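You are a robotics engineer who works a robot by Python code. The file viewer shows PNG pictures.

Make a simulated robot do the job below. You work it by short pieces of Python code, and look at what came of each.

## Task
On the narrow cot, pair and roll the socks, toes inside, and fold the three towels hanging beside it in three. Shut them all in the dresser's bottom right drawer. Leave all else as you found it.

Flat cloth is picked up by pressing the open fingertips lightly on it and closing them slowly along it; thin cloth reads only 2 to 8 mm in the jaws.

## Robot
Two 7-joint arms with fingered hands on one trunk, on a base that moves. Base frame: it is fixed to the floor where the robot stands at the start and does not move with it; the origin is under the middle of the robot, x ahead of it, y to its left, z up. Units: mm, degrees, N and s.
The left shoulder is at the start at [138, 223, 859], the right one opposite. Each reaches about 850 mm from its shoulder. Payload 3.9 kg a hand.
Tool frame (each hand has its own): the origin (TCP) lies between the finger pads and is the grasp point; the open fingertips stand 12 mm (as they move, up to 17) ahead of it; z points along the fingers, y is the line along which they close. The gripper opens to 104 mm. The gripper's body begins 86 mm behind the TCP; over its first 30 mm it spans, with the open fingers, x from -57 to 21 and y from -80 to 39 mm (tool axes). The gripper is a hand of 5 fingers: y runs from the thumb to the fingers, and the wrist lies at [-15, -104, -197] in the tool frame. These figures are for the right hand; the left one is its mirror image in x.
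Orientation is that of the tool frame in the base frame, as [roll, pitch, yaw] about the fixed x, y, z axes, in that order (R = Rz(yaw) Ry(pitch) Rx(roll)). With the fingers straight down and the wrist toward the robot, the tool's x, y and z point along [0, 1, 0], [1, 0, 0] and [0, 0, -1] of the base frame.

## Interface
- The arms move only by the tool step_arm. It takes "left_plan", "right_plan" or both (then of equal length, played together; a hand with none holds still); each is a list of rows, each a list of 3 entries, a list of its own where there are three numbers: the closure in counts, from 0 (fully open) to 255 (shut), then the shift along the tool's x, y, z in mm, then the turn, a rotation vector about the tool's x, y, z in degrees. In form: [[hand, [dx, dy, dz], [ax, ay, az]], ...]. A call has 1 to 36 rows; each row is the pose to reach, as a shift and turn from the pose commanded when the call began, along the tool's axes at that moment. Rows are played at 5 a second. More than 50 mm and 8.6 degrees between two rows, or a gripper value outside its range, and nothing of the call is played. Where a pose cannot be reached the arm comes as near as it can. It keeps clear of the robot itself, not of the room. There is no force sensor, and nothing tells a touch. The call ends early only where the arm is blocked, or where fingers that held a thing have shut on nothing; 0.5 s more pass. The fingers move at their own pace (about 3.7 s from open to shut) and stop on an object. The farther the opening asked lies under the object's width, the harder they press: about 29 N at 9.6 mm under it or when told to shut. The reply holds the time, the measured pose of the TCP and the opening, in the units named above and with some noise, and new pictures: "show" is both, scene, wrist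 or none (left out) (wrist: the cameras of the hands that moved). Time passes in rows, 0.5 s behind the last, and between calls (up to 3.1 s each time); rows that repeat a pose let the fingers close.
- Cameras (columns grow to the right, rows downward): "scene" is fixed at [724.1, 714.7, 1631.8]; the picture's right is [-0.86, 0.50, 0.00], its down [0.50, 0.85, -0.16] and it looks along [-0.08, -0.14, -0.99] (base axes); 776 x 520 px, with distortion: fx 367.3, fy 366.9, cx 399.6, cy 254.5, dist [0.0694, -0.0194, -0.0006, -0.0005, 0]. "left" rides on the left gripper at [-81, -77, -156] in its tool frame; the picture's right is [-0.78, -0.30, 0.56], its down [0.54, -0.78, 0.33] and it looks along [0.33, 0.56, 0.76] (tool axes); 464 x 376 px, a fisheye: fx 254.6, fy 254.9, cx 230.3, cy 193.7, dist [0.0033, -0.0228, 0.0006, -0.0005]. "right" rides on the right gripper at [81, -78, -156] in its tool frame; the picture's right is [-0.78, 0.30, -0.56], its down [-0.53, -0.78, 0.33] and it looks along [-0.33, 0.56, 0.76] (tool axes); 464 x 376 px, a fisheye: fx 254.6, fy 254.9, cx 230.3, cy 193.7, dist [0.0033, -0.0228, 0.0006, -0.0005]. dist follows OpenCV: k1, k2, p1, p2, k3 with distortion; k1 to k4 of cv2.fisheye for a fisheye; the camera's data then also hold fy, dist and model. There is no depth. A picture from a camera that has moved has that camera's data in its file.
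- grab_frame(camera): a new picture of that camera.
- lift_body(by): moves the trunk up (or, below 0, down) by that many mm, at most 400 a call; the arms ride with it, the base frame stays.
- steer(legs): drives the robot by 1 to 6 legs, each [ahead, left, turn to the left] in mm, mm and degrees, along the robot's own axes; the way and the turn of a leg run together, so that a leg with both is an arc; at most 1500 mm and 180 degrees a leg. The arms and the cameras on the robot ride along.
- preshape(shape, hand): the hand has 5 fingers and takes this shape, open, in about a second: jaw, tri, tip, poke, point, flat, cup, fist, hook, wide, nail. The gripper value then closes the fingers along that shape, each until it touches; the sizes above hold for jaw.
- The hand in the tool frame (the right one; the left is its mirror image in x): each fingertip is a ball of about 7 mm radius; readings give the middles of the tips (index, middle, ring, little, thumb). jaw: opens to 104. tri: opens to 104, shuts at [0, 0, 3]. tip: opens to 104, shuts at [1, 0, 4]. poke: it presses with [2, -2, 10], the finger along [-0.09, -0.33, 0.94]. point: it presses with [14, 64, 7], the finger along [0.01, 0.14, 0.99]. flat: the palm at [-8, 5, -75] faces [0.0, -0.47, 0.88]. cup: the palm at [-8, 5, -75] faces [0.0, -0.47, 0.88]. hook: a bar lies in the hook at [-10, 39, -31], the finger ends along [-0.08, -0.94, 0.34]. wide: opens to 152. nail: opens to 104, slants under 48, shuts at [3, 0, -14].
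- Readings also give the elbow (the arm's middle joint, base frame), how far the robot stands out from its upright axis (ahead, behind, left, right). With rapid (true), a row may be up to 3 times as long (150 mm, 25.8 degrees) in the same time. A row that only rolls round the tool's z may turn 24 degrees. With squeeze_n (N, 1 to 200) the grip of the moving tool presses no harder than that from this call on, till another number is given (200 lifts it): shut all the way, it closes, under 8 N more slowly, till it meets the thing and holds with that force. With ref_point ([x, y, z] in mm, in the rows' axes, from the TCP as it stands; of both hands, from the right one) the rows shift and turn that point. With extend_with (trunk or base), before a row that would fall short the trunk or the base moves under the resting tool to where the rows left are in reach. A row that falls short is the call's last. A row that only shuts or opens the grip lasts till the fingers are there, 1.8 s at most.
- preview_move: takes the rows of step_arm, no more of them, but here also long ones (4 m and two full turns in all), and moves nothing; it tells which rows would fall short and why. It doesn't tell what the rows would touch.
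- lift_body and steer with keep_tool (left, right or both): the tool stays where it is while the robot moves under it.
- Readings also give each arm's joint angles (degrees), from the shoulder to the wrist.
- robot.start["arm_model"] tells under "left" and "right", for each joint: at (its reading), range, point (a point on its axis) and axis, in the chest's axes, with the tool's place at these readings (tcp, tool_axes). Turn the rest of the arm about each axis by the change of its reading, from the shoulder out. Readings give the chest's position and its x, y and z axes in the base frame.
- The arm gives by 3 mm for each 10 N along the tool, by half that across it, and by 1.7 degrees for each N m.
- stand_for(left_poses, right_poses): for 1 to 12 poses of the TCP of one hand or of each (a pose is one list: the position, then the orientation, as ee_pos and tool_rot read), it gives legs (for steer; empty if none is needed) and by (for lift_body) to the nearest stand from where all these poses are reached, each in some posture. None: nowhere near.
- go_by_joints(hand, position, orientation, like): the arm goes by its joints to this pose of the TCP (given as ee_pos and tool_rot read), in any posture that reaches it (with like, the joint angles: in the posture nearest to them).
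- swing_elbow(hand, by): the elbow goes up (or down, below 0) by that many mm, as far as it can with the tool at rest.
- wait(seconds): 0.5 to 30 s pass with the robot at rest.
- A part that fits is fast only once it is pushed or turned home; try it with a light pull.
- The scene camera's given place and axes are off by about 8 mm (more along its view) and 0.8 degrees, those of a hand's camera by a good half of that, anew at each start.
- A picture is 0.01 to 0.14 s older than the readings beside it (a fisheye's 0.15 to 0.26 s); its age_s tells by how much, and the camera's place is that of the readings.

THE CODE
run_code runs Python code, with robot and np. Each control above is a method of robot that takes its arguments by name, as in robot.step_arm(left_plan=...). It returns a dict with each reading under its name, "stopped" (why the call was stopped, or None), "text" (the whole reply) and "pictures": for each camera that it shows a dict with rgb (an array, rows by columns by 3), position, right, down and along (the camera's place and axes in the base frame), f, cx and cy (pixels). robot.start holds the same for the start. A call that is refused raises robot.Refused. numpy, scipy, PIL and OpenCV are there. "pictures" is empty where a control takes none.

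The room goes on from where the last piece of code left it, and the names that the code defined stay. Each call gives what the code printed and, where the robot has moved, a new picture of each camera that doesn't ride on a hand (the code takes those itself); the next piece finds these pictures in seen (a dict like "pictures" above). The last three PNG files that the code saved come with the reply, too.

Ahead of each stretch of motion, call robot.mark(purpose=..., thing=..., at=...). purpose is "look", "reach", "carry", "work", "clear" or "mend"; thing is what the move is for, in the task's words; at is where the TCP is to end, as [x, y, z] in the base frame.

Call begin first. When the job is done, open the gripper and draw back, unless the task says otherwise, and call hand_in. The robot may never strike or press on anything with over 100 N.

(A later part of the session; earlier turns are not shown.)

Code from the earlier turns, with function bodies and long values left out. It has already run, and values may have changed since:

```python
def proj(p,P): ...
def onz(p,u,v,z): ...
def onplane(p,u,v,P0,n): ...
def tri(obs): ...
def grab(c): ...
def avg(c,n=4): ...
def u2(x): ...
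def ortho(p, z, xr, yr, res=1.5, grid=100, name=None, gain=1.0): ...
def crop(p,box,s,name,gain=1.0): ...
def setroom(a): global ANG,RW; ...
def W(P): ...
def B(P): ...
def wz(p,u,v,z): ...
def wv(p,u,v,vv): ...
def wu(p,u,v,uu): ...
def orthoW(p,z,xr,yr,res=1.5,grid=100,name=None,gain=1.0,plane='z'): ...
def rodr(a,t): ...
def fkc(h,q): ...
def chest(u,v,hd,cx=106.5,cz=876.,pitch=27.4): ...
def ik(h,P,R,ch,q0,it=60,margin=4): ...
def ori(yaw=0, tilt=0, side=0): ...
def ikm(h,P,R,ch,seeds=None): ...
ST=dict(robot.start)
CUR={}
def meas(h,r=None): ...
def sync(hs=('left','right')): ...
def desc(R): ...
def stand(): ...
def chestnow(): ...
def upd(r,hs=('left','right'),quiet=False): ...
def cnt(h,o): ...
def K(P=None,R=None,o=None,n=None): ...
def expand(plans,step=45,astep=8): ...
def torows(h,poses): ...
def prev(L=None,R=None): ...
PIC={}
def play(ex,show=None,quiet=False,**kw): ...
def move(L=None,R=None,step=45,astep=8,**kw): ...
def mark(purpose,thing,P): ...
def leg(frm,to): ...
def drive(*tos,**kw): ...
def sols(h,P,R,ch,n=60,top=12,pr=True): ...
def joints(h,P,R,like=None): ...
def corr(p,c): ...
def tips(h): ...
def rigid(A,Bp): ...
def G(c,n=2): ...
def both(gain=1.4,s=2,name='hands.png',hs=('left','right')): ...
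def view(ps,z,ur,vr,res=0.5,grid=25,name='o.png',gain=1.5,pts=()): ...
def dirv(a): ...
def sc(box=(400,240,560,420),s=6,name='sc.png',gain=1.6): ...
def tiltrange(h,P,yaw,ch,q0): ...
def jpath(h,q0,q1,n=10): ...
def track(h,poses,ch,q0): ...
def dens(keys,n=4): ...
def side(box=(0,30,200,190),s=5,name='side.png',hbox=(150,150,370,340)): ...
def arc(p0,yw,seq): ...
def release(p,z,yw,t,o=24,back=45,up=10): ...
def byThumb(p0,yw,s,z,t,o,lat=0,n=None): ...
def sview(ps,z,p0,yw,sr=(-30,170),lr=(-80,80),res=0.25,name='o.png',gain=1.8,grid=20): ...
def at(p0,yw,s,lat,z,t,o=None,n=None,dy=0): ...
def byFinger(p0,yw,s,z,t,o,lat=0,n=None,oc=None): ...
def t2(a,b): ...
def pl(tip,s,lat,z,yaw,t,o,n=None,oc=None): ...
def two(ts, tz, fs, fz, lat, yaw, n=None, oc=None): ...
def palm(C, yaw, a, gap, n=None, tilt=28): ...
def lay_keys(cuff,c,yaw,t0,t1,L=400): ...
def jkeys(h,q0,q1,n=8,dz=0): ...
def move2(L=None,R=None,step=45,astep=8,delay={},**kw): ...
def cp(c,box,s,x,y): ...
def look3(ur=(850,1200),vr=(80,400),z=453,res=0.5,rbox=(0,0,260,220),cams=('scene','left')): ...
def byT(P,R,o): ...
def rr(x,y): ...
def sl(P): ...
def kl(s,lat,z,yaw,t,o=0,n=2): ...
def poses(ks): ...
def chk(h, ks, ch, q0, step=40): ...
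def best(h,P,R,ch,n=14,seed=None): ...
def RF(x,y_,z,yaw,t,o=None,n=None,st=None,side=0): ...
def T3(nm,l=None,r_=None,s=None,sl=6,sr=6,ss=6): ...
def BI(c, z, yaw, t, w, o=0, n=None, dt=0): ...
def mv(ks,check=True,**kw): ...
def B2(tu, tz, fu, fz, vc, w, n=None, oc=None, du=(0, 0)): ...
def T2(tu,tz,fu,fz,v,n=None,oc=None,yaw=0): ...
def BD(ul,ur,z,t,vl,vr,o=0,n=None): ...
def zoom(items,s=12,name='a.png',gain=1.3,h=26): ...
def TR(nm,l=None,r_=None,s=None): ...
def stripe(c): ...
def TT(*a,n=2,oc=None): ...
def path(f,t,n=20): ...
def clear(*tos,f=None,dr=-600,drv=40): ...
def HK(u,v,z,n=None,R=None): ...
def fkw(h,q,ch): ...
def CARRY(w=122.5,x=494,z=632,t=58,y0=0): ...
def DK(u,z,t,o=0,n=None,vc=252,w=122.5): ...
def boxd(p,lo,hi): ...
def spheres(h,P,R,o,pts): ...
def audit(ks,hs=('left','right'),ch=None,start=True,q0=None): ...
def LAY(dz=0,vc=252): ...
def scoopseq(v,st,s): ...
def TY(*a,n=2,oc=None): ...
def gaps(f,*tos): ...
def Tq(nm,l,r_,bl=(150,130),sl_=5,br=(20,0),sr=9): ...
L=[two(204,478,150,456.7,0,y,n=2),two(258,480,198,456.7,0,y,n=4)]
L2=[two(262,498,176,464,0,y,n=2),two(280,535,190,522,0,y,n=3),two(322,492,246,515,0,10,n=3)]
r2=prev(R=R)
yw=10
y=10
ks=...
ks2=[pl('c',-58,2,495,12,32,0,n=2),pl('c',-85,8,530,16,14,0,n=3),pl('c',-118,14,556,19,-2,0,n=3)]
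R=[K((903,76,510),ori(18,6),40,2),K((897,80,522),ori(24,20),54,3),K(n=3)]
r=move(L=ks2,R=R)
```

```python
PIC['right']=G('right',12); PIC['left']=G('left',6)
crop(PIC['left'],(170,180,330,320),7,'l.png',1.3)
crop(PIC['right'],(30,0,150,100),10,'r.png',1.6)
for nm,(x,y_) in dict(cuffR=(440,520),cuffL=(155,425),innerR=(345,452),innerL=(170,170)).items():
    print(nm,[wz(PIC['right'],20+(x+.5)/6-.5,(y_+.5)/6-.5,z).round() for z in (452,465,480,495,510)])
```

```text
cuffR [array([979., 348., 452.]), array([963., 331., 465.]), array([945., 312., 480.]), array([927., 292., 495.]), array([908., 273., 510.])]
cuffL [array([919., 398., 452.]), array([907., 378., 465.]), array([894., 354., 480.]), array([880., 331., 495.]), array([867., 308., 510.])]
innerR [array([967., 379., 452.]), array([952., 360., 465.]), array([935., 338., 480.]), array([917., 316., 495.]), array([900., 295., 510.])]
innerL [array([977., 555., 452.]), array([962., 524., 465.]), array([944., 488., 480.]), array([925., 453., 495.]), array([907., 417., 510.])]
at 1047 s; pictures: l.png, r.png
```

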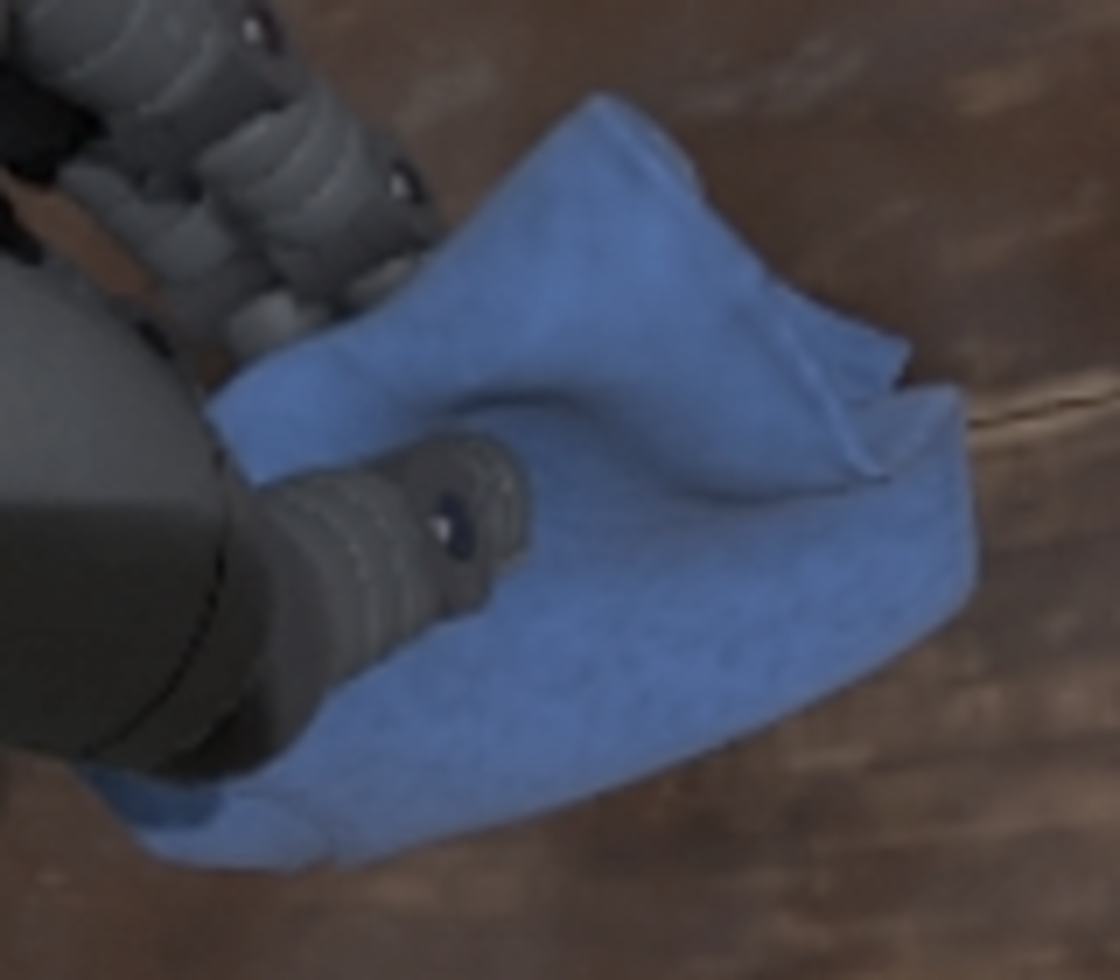

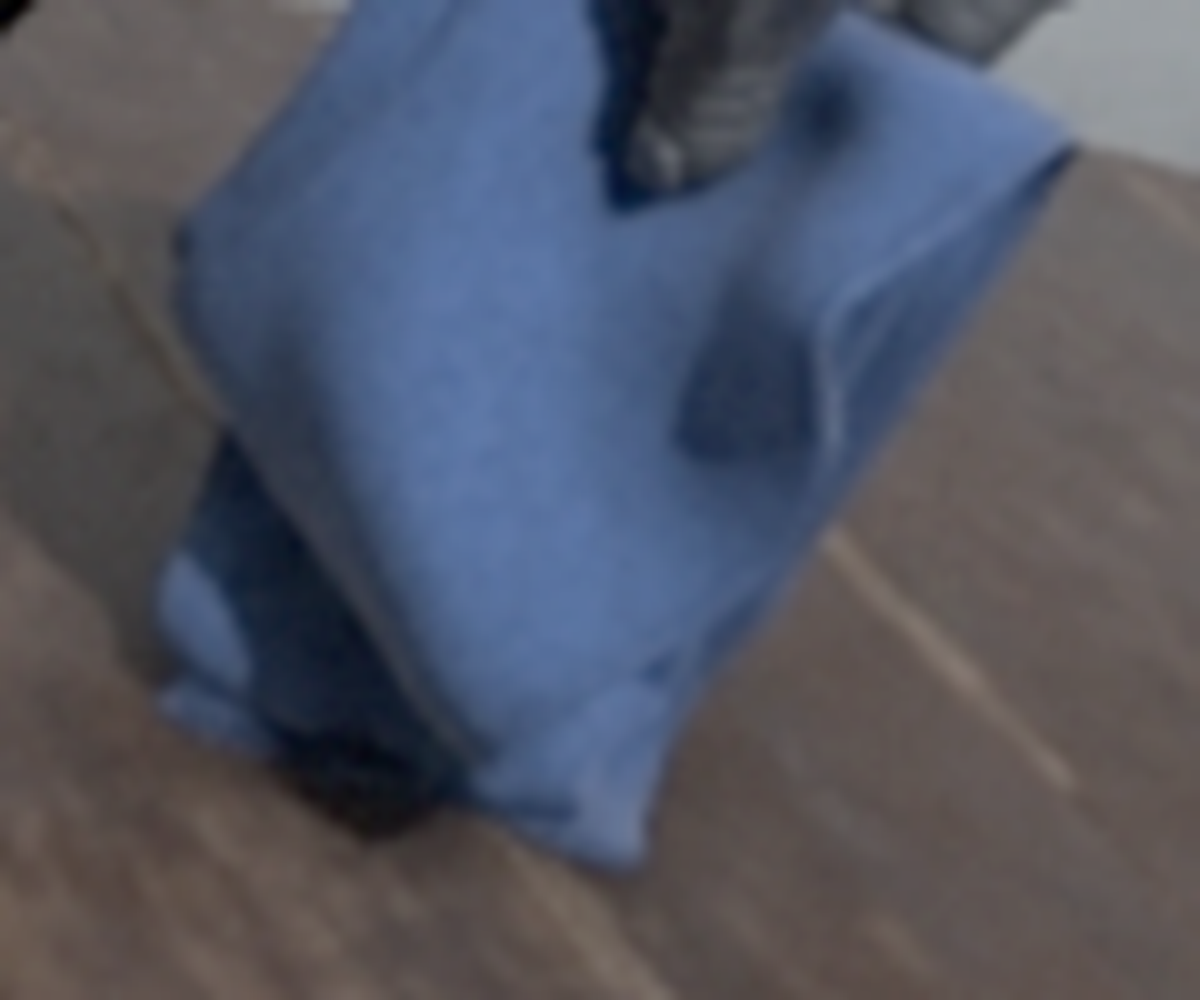

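```python
kw=dict(bl=(170,180),sl_=7,br=(30,0),sr=10)
Tq('cuffR',(908,345),(640,872),**kw); Tq('topR',(600,95),(1078,148),**kw); Tq('innerR low',(972,595),(470,775),**kw); Tq('innerR2',(955,392),(665,680),**kw)
Tq('seam',(880,478),(832,465),**kw); Tq('innerL',(150,850),(182,235),**kw); Tq('thumb',(500,490),(660,165),**kw)
```

```text
cuffR [979.2 344.2 453. ] [1.4, 1.4]
topR [978.7 335.9 573.1] [1.3, 1.3]
innerR low [934.8 332.9 478.7] [3.2, 3.2]
innerR2 [958.5 328.9 494.1] [4.9, 4.9]
seam [948.4 321.2 534.1] [4.2, 4.2]
innerL [912.5 443.6 510.1] [4.9, 4.9]
thumb [945.4 365.1 549.6] [3.9, 3.9]
at 1047 s; pictures: none, as the robot has not moved
```

```python
def dens(pts,n=30):
    pts=np.array(pts,float); return np.vstack([np.linspace(a,b,n) for a,b in zip(pts[:-1],pts[1:])])
def match(Lp,Rp):
    RR=dens(Rp); out=[]
    for l in Lp:
        bs=min(((tri([cp('left',(170,180),7,*l),cp('right',(30,0),10,*q)]),q) for q in RR),key=lambda t:t[0][1][0])
        out.append(W(bs[0][0])); print(l,bs[1].round(),out[-1].round(),bs[0][1])
    out=np.array(out); print('len',np.linalg.norm(np.diff(out,axis=0),axis=1).sum().round())
match([(600,95),(650,122),(690,165),(715,215),(770,278),(840,315),(908,345)],[(1078,148),(960,320),(830,525),(760,630),(690,710),(655,790),(640,872)])
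match([(605,110),(680,200),(760,300),(820,400),(880,478),(955,392),(972,595)],[(1060,150),(930,230),(830,310),(820,380),(835,460),(770,560),(660,670),(560,720),(470,775)])
PIC['scene']=G('scene',6); crop(PIC['scene'],(350,270,430,350),12,'s.png',1.6)
```

```text
(600, 95) [1078.  148.] [979. 336. 573.] [1.3, 1.3]
(650, 122) [1078.  148.] [974. 330. 575.] [1.5, 1.5]
(690, 165) [1078.  148.] [968. 326. 576.] [0.9, 0.9]
(715, 215) [968. 308.] [973. 334. 550.] [0.0, 0.0]
(770, 278) [753. 638.] [985. 352. 489.] [0.0, 0.0]
(840, 315) [816. 547.] [970. 333. 514.] [0.0, 0.0]
(908, 345) [1078.  148.] [947. 305. 582.] [0.0, 0.0]
len 219.0
(605, 110) [1060.  150.] [977. 336. 572.] [1.7, 1.7]
(680, 200) [1060.  150.] [966. 327. 575.] [0.3, 0.3]
(760, 300) [1015.  178.] [956. 321. 572.] [0.0, 0.0]
(820, 400) [943. 222.] [948. 319. 566.] [0.0, 0.0]
(880, 478) [889. 263.] [941. 316. 561.] [0.0, 0.0]
(955, 392) [1060.  150.] [942. 302. 582.] [0.4, 0.4]
(972, 595) [554. 724.] [936. 327. 491.] [0.0, 0.0]
len 166.0
at 1047 s; pictures: s.png
```

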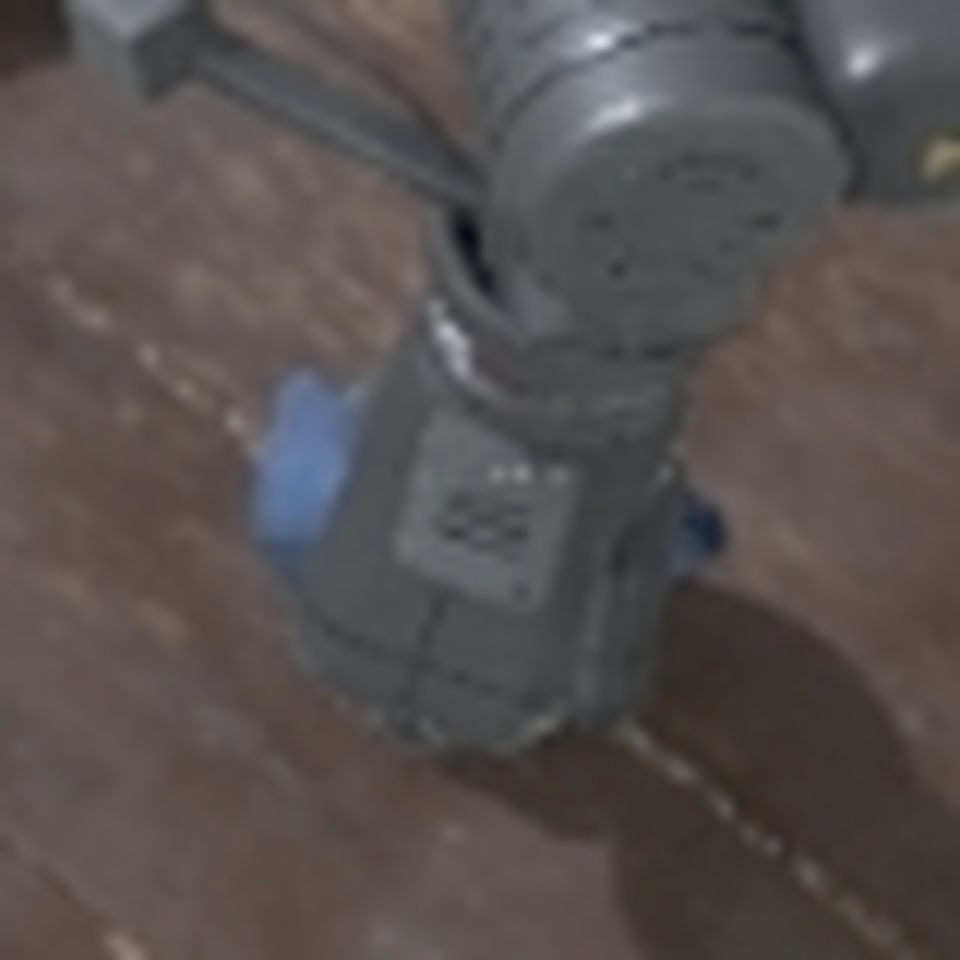

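```python
ks=[K((950,365,574),ori(19,-3),0,2),K((885,343,580),ori(17,-6),0,5),K(n=1)]
land=[K((905,350,556),ori(17,-10),0),K((945,362,525),ori(17,-20),0),K((985,374,480),ori(17,-36),0)]
r=prev(L=ks[:2]+land)
mark('mend','blue socks',land[-1]['P'])
r=move(L=ks)
PIC['right']=G('right',12); PIC['left']=G('left',6)
crop(PIC['left'],(170,180,330,320),6,'l.png',1.3)
crop(PIC['right'],(0,0,140,110),9,'r.png',1.6)
```

```text
every row is in reach
left fingertips at the last pose, as now bent (base frame): [[780.0, 718.0, 470.0], [770.0, 730.0, 471.0], [758.0, 741.0, 476.0], [755.0, 758.0, 486.0], [766.0, 711.0, 484.0]]
t=1049.4 stand=[352.6  50.5   1.8] chestz=873.6
 left: P=[885.6 343.8 580.3] err=[0.6 0.8 0.3] yaw17 z[-0.1, -0.03, -0.99] open=5.0 elbow=[603. 557. 731.] q=[69, 59, -46, 125, 42, -90, 66]
at 1050 s; pictures: scene, l.png, r.png
```

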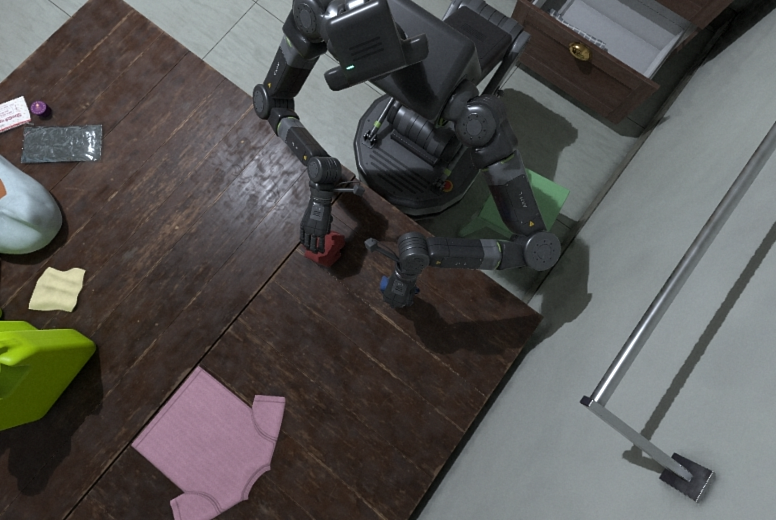

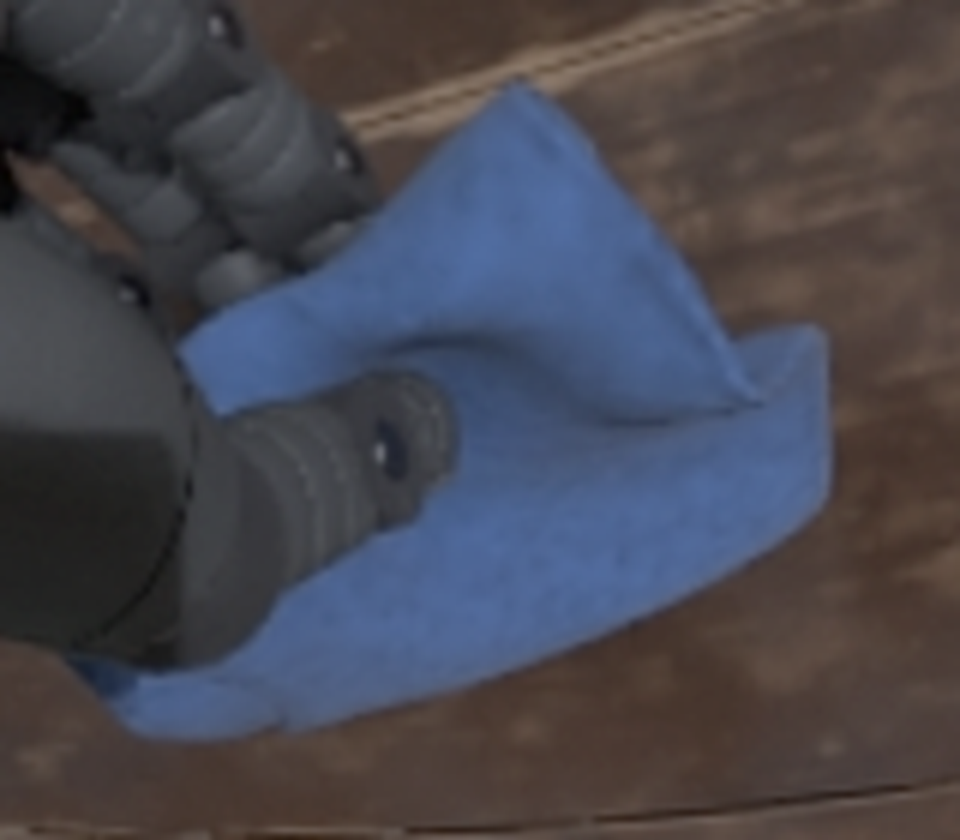

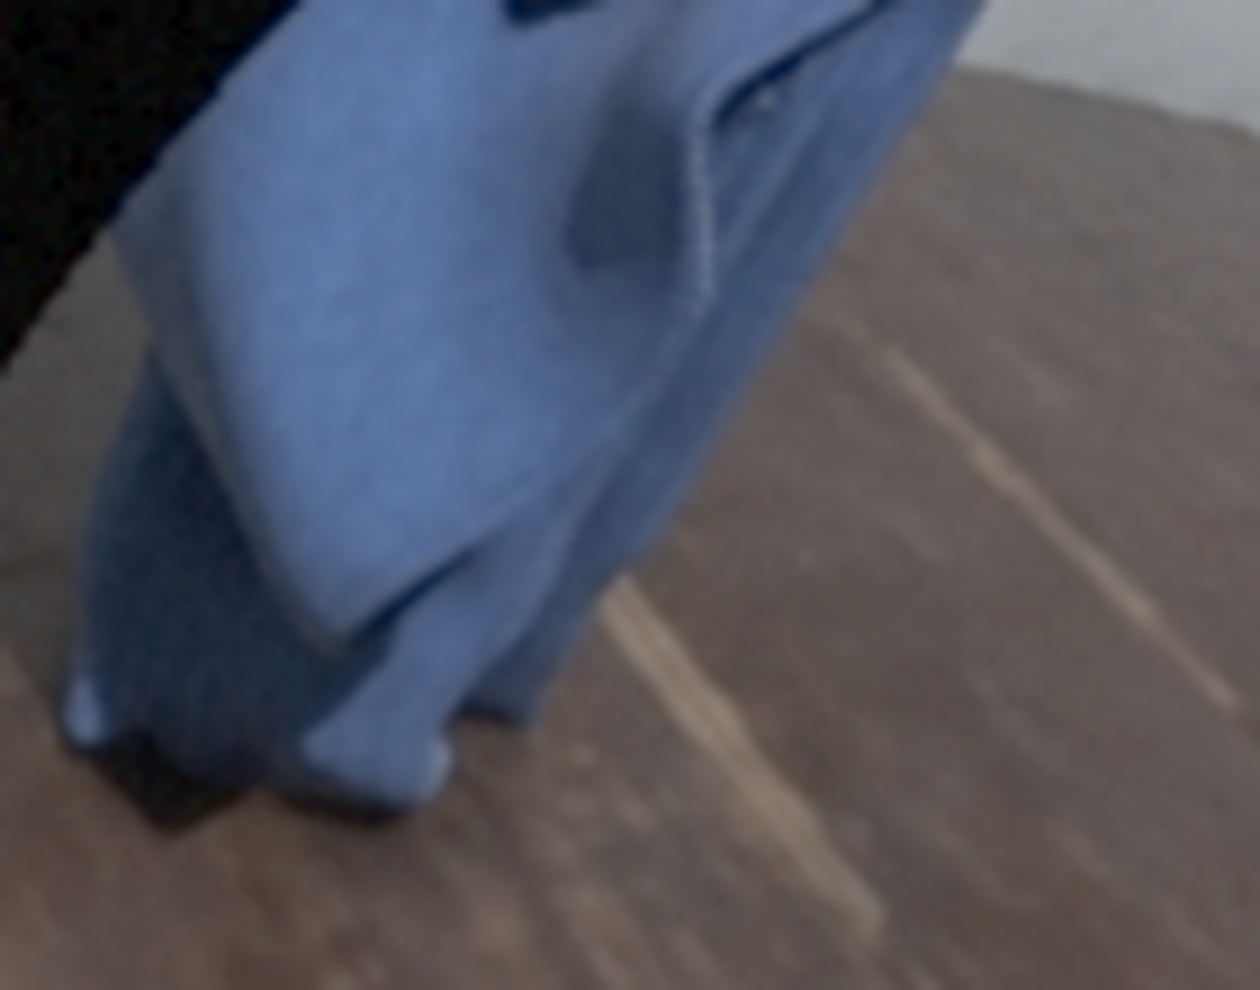

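```python
for nm,(x,y_) in dict(inR=(415,803),inR2=(305,745),inM=(200,780),inL=(85,748),outR=(527,727),nose=(340,650)).items():
    print(nm,[wz(PIC['right'],(x+.5)/9-.5,(y_+.5)/9-.5,z).round() for z in (452,462,475,490,505)])
land=[K((918,353,576),ori(17,-8),0),K((950,363,553),ori(17,-14),0),K((982,373,520),ori(17,-23),0),K((1003,379,490),ori(17,-32),0),K((1010,381,474),ori(17,-36),0)]
r=prev(L=land); print(chk('left',[K(*CUR['left'])]+land,chestnow(),ST['left_joint angles'])[:3])
```

```text
inR [array([903., 354., 452.]), array([895., 341., 462.]), array([884., 324., 475.]), array([872., 304., 490.]), array([860., 284., 505.])]
inR2 [array([891., 372., 452.]), array([883., 358., 462.]), array([874., 340., 475.]), array([862., 318., 490.]), array([851., 297., 505.])]
inM [array([872., 368., 452.]), array([865., 354., 462.]), array([857., 336., 475.]), array([847., 315., 490.]), array([837., 294., 505.])]
inL [array([856., 381., 452.]), array([850., 366., 462.]), array([843., 347., 475.]), array([834., 325., 490.]), array([826., 303., 505.])]
outR [array([929., 370., 452.]), array([920., 356., 462.]), array([907., 337., 475.]), array([893., 316., 490.]), array([879., 295., 505.])]
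nose [array([905., 397., 452.]), array([897., 381., 462.]), array([886., 361., 475.]), array([874., 338., 490.]), array([861., 315., 505.])]
every row is in reach
left fingertips at the last pose, as now bent (base frame): [[801.0, 734.0, 464.0], [790.0, 746.0, 465.0], [779.0, 757.0, 470.0], [775.0, 773.0, 481.0], [786.0, 727.0, 478.0]]
(0, 19, 556)
at 1050 s; pictures: scene
```

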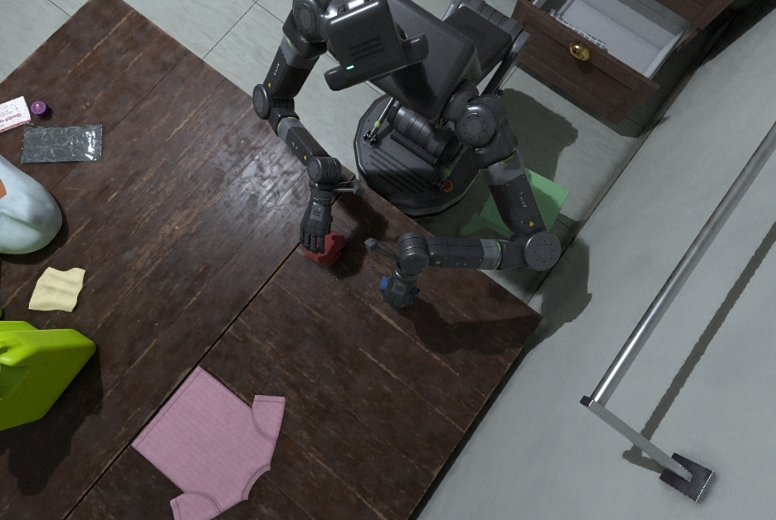

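```python
L=[K((880,335,596),ori(-8,-4),0,4)]
R=[K((905,78,532),ori(26,30),54,4)]
r=prev(L=L,R=R)
mark('look','blue socks',L[-1]['P'])
r=move(L=L+[K(n=2)],R=R+[K(n=2)])
PIC['right']=G('right',14); PIC['left']=G('left',6)
crop(PIC['right'],(20,0,180,140),7,'r.png',1.7); both(1.5)
```

```text
every row is in reach
left fingertips at the last pose, as now bent (base frame): [[701.0, 640.0, 591.0], [696.0, 655.0, 591.0], [688.0, 670.0, 595.0], [685.0, 684.0, 608.0], [680.0, 639.0, 595.0]]
right fingertips at the last pose, as now bent (base frame): [[826.0, 440.0, 546.0], [838.0, 428.0, 545.0], [849.0, 417.0, 549.0], [858.0, 403.0, 561.0], [790.0, 392.0, 512.0]]
t=1051.4 stand=[352.6  50.5   1.8] chestz=873.6
 left: P=[880.5 335.8 596.9] err=[0.5 0.8 0.9] yaw-8 z[-0.07, 0.01, -1.0] open=4.8 elbow=[580. 575. 755.] q=[68, 66, -44, 126, 53, -75, 42]
 right: P=[904.4  78.9 531.5] err=[-0.6  0.9 -0.5] yaw26 z[0.45, 0.22, -0.87] open=51.5 elbow=[ 644. -300.  592.] q=[54, 28, -64, 120, -15, -60, 56]
at 1052 s; pictures: scene, r.png, hands.png
```

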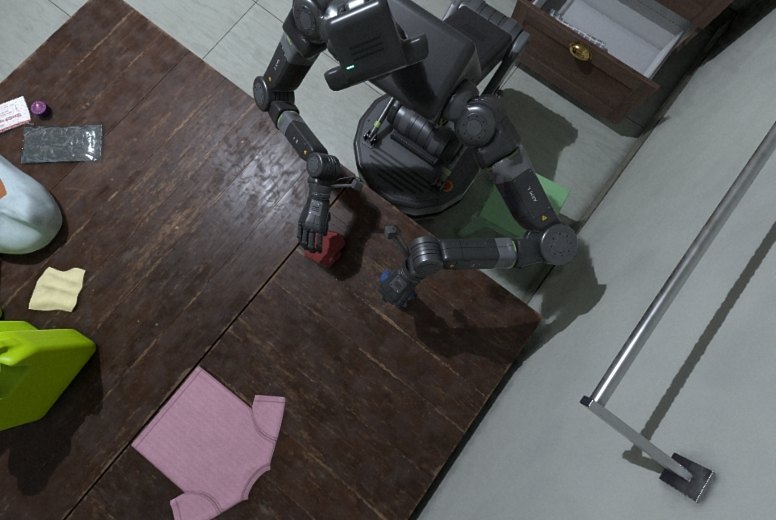

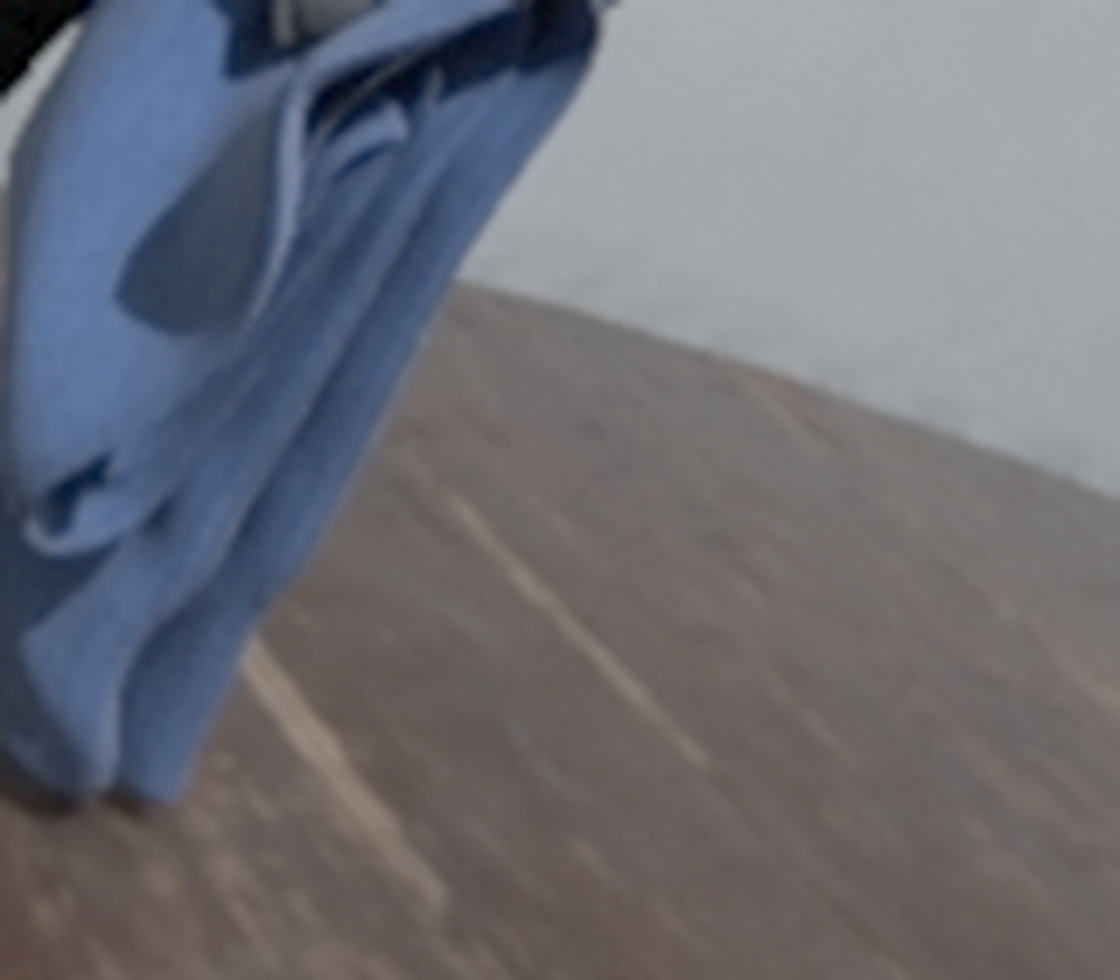

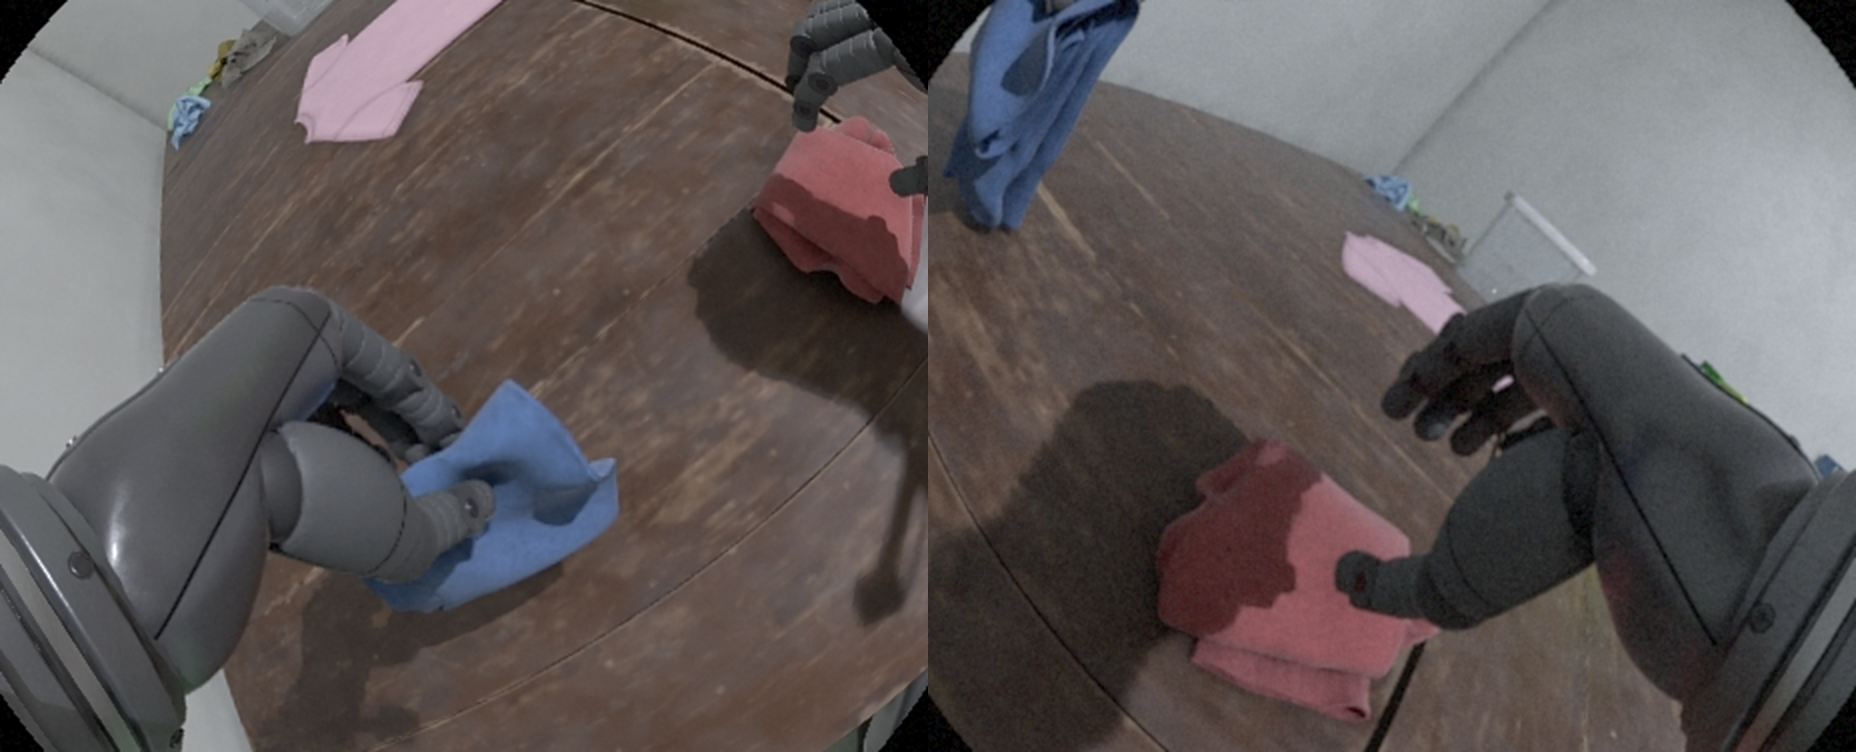

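```python
p0=np.array([930.,355.]); yw=24; d_=dirv(yw)
ks=[pl('c',8,0,596,12,-8,0,n=4),pl('c',-30,0,580,20,-8,0,n=3),pl('c',-58,0,562,21,0,0,n=3),pl('c',-66,0,548,20,10,0,n=2)]
ks2=[pl('c',-45,3,541,17,22,0,n=2),pl('c',-16,7,526,14,36,0,n=2),pl('c',3,10,505,11,47,0,n=2),pl('c',12,12,487,10,52,0,n=2)]
r=prev(L=ks+ks2); print(chk('left',[K(*CUR['left'])]+ks+ks2,chestnow(),ST['left_joint angles'])[:3])
if 'every row' in r['text']:
    mark('work','blue socks',ks2[-1]['P'])
    r=move(L=ks)
    PIC['right']=G('right',10); PIC['left']=G('left',6)
    crop(PIC['right'],(30,10,190,150),7,'r.png',1.7); crop(PIC['left'],(160,170,340,340),5,'l.png',1.3)
```

```text
every row is in reach
left fingertips at the last pose, as now bent (base frame): [[722.0, 681.0, 493.0], [713.0, 693.0, 493.0], [700.0, 704.0, 491.0], [684.0, 711.0, 498.0], [709.0, 675.0, 479.0]]
(0, 18, 574)
t=1054.9 stand=[352.6  50.5   1.8] chestz=874.0
 left: P=[990.3 382.3 548.9] err=[0.  0.4 0.9] yaw20 z[0.17, 0.06, -0.98] open=4.5 elbow=[617. 537. 706.] q=[67, 54, -49, 109, 21, -74, 66]
at 1055 s; pictures: scene, r.png, l.png
```

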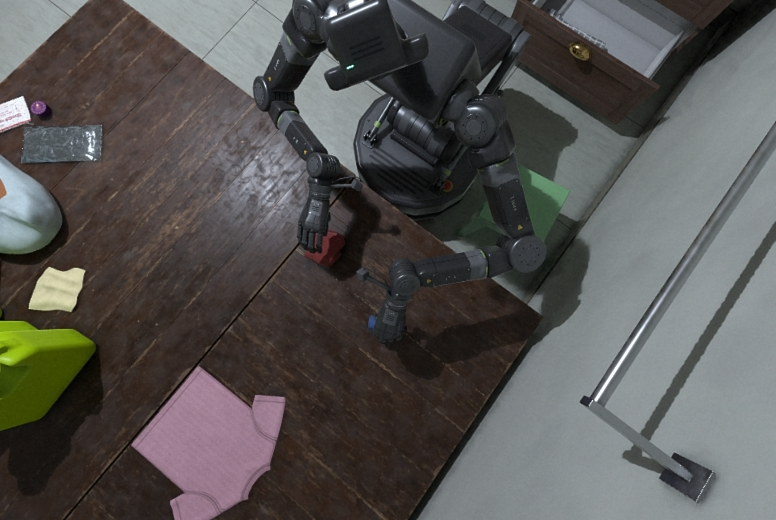

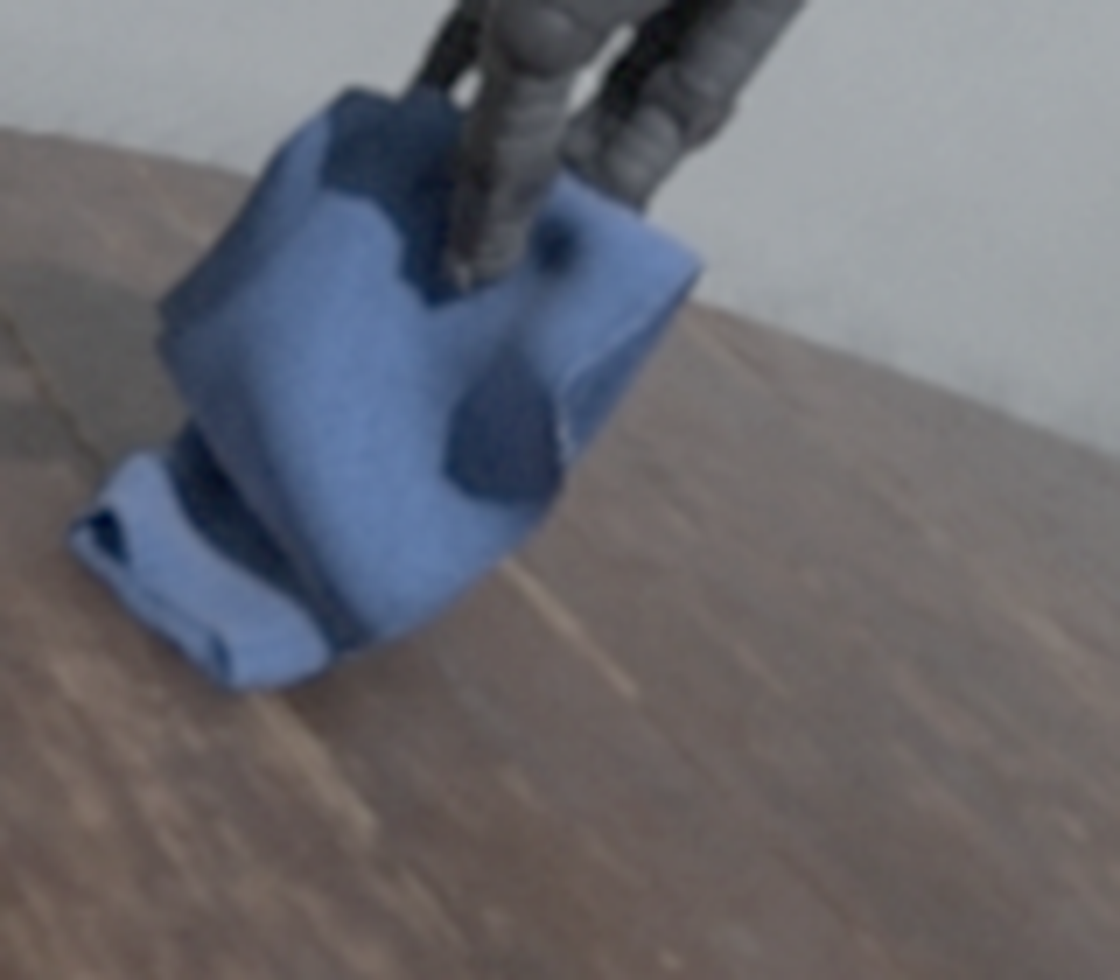

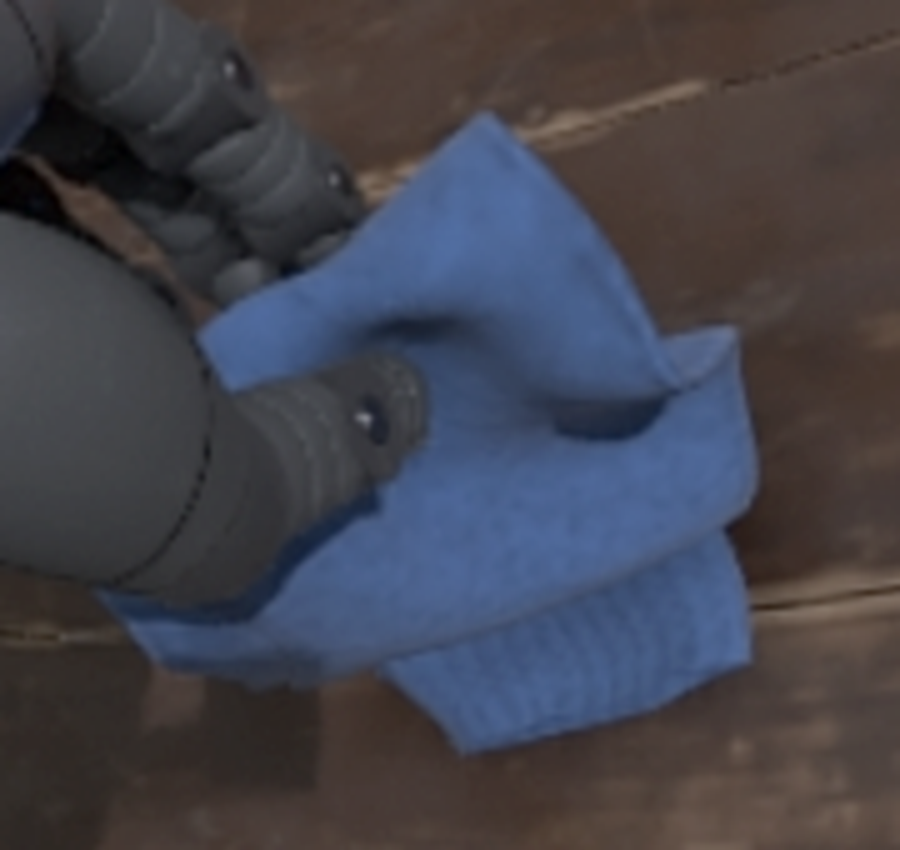

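```python
kw=dict(bl=(160,170),sl_=5,br=(30,10),sr=7)
for nm,a,b in (('cuffR',(750,660),(228,690)),('cuffL',(465,752),(70,540)),('noseR',(755,495),(385,645)),('topR',(487,113),(703,265)),('noseL',(160,665),(160,345))):
    X=Tq(nm,a,b,**kw); print('   ',sl(X))
for nm,a in (('cuffR',(750,660)),('cuffL',(465,752))): print(nm,sl(wz(PIC['left'],160+(a[0]+.5)/5-.5,170+(a[1]+.5)/5-.5,462)))
```

```text
cuffR [952.8 356.9 453.2] [1.4, 1.4]
    [-22.  -8. 453.]
cuffL [936.9 420.  452.7] [0.5, 0.5]
    [-33.  57. 453.]
noseR [981.6 349.  470.2] [0.8, 0.8]
    [-45. -27. 470.]
topR [1011.3  351.   565.7] [1.6, 1.6]
    [-73. -37. 566.]
noseL [956.3 465.9 489.6] [9.5, 9.5]
    [-69.  91. 490.]
cuffR [-20. -11. 462.]
cuffL [-30.  51. 462.]
at 1055 s; pictures: none, as the robot has not moved
```

```python
ks2=[pl('c',-58,4,544,19,16,0,n=1),pl('c',-32,10,535,17,27,0,n=2),pl('c',-6,16,516,14,41,0,n=2),pl('c',8,20,497,11,49,0,n=2),pl('c',12,21,485,10,52,0,n=2)]
r=prev(L=ks2)
mark('work','blue socks',ks2[-1]['P'])
r=move(L=ks2)
PIC['right']=G('right',10); PIC['left']=G('left',6)
crop(PIC['right'],(0,40,160,170),7,'r.png',1.7); crop(PIC['left'],(160,150,340,320),5,'l.png',1.3)
```

```text
every row is in reach
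left fingertips at the last pose, as now bent (base frame): [[717.0, 687.0, 491.0], [707.0, 700.0, 491.0], [694.0, 710.0, 488.0], [677.0, 717.0, 496.0], [702.0, 682.0, 477.0]]
t=1057.6 stand=[352.6  50.5   1.8] chestz=873.3
 left: P=[910.2 369.7 485.3] err=[-0.3  0.4  0.3] yaw10 z[0.78, 0.14, -0.62] open=2.3 elbow=[508. 544. 665.] q=[34, 57, -57, 110, -66, -63, 117]
at 1058 s; pictures: scene, r.png, l.png
```

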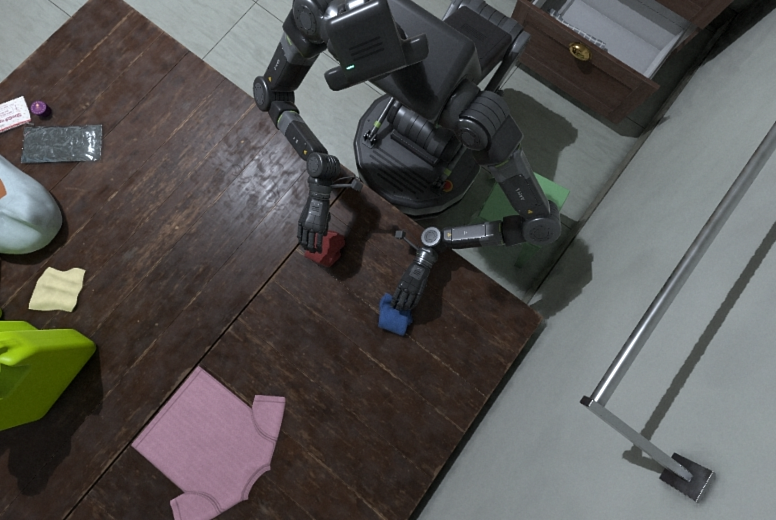

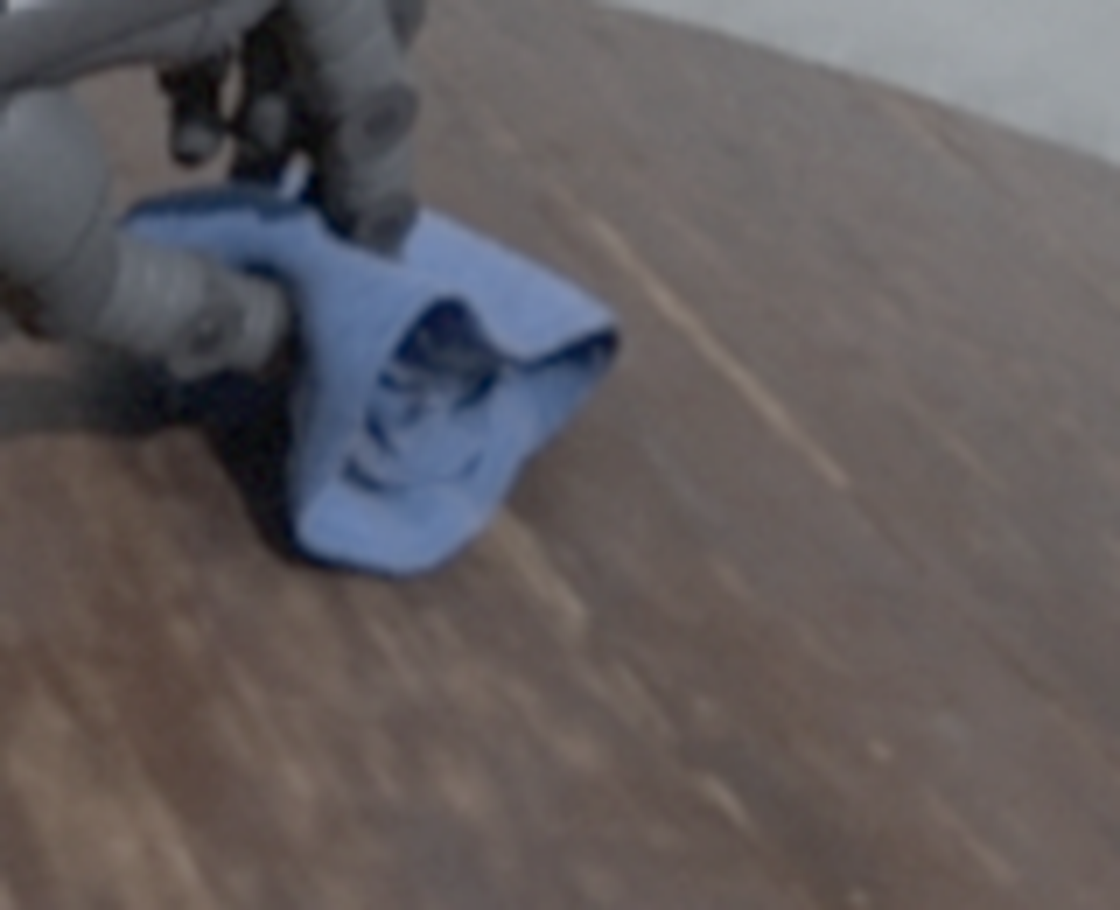

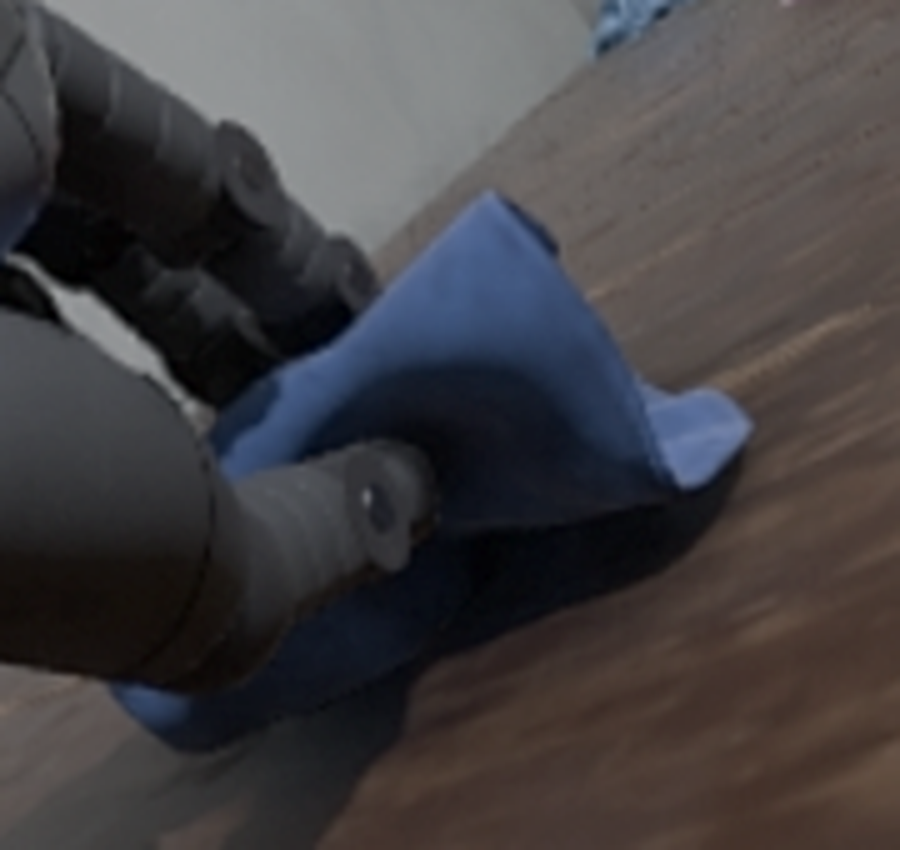

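```python
p0=np.array([910.5,369.5]); yw=10; d_=dirv(yw); y=10
ks=[two(14,471,-8,494,0,y,n=2),two(32,470,-10,494,0,y,n=3),two(50,480,-12,489,0,y,n=3),two(46,505,-16,490,0,y,n=2),two(28,522,-38,520,0,12,n=2)]
r=prev(L=ks)
mark('clear','blue socks',ks[-1]['P'])
r=move(L=ks)
PIC['right']=G('right',10); PIC['left']=G('left',6); PIC['scene']=G('scene',6)
crop(PIC['right'],(0,40,160,170),7,'r.png',1.7); crop(PIC['left'],(150,130,350,330),5,'l.png',1.3)
view([PIC['left'],PIC['right'],PIC['scene']],472,(850,1050),(290,470),0.3,25,'o.png',1.5)
```

```text
every row is in reach
left fingertips at the last pose, as now bent (base frame): [[723.0, 689.0, 519.0], [711.0, 704.0, 520.0], [697.0, 714.0, 524.0], [689.0, 725.0, 537.0], [703.0, 682.0, 523.0]]
t=1060.9 stand=[352.6  50.5   1.8] chestz=873.3
 left: P=[915.6 370.6 524.8] err=[0.1 0.3 0.3] yaw12 z[-0.02, -0.0, -1.0] open=51.5 elbow=[585. 565. 735.] q=[66, 63, -54, 118, 35, -71, 63]
at 1061 s; pictures: scene, r.png, l.png, o.png
```

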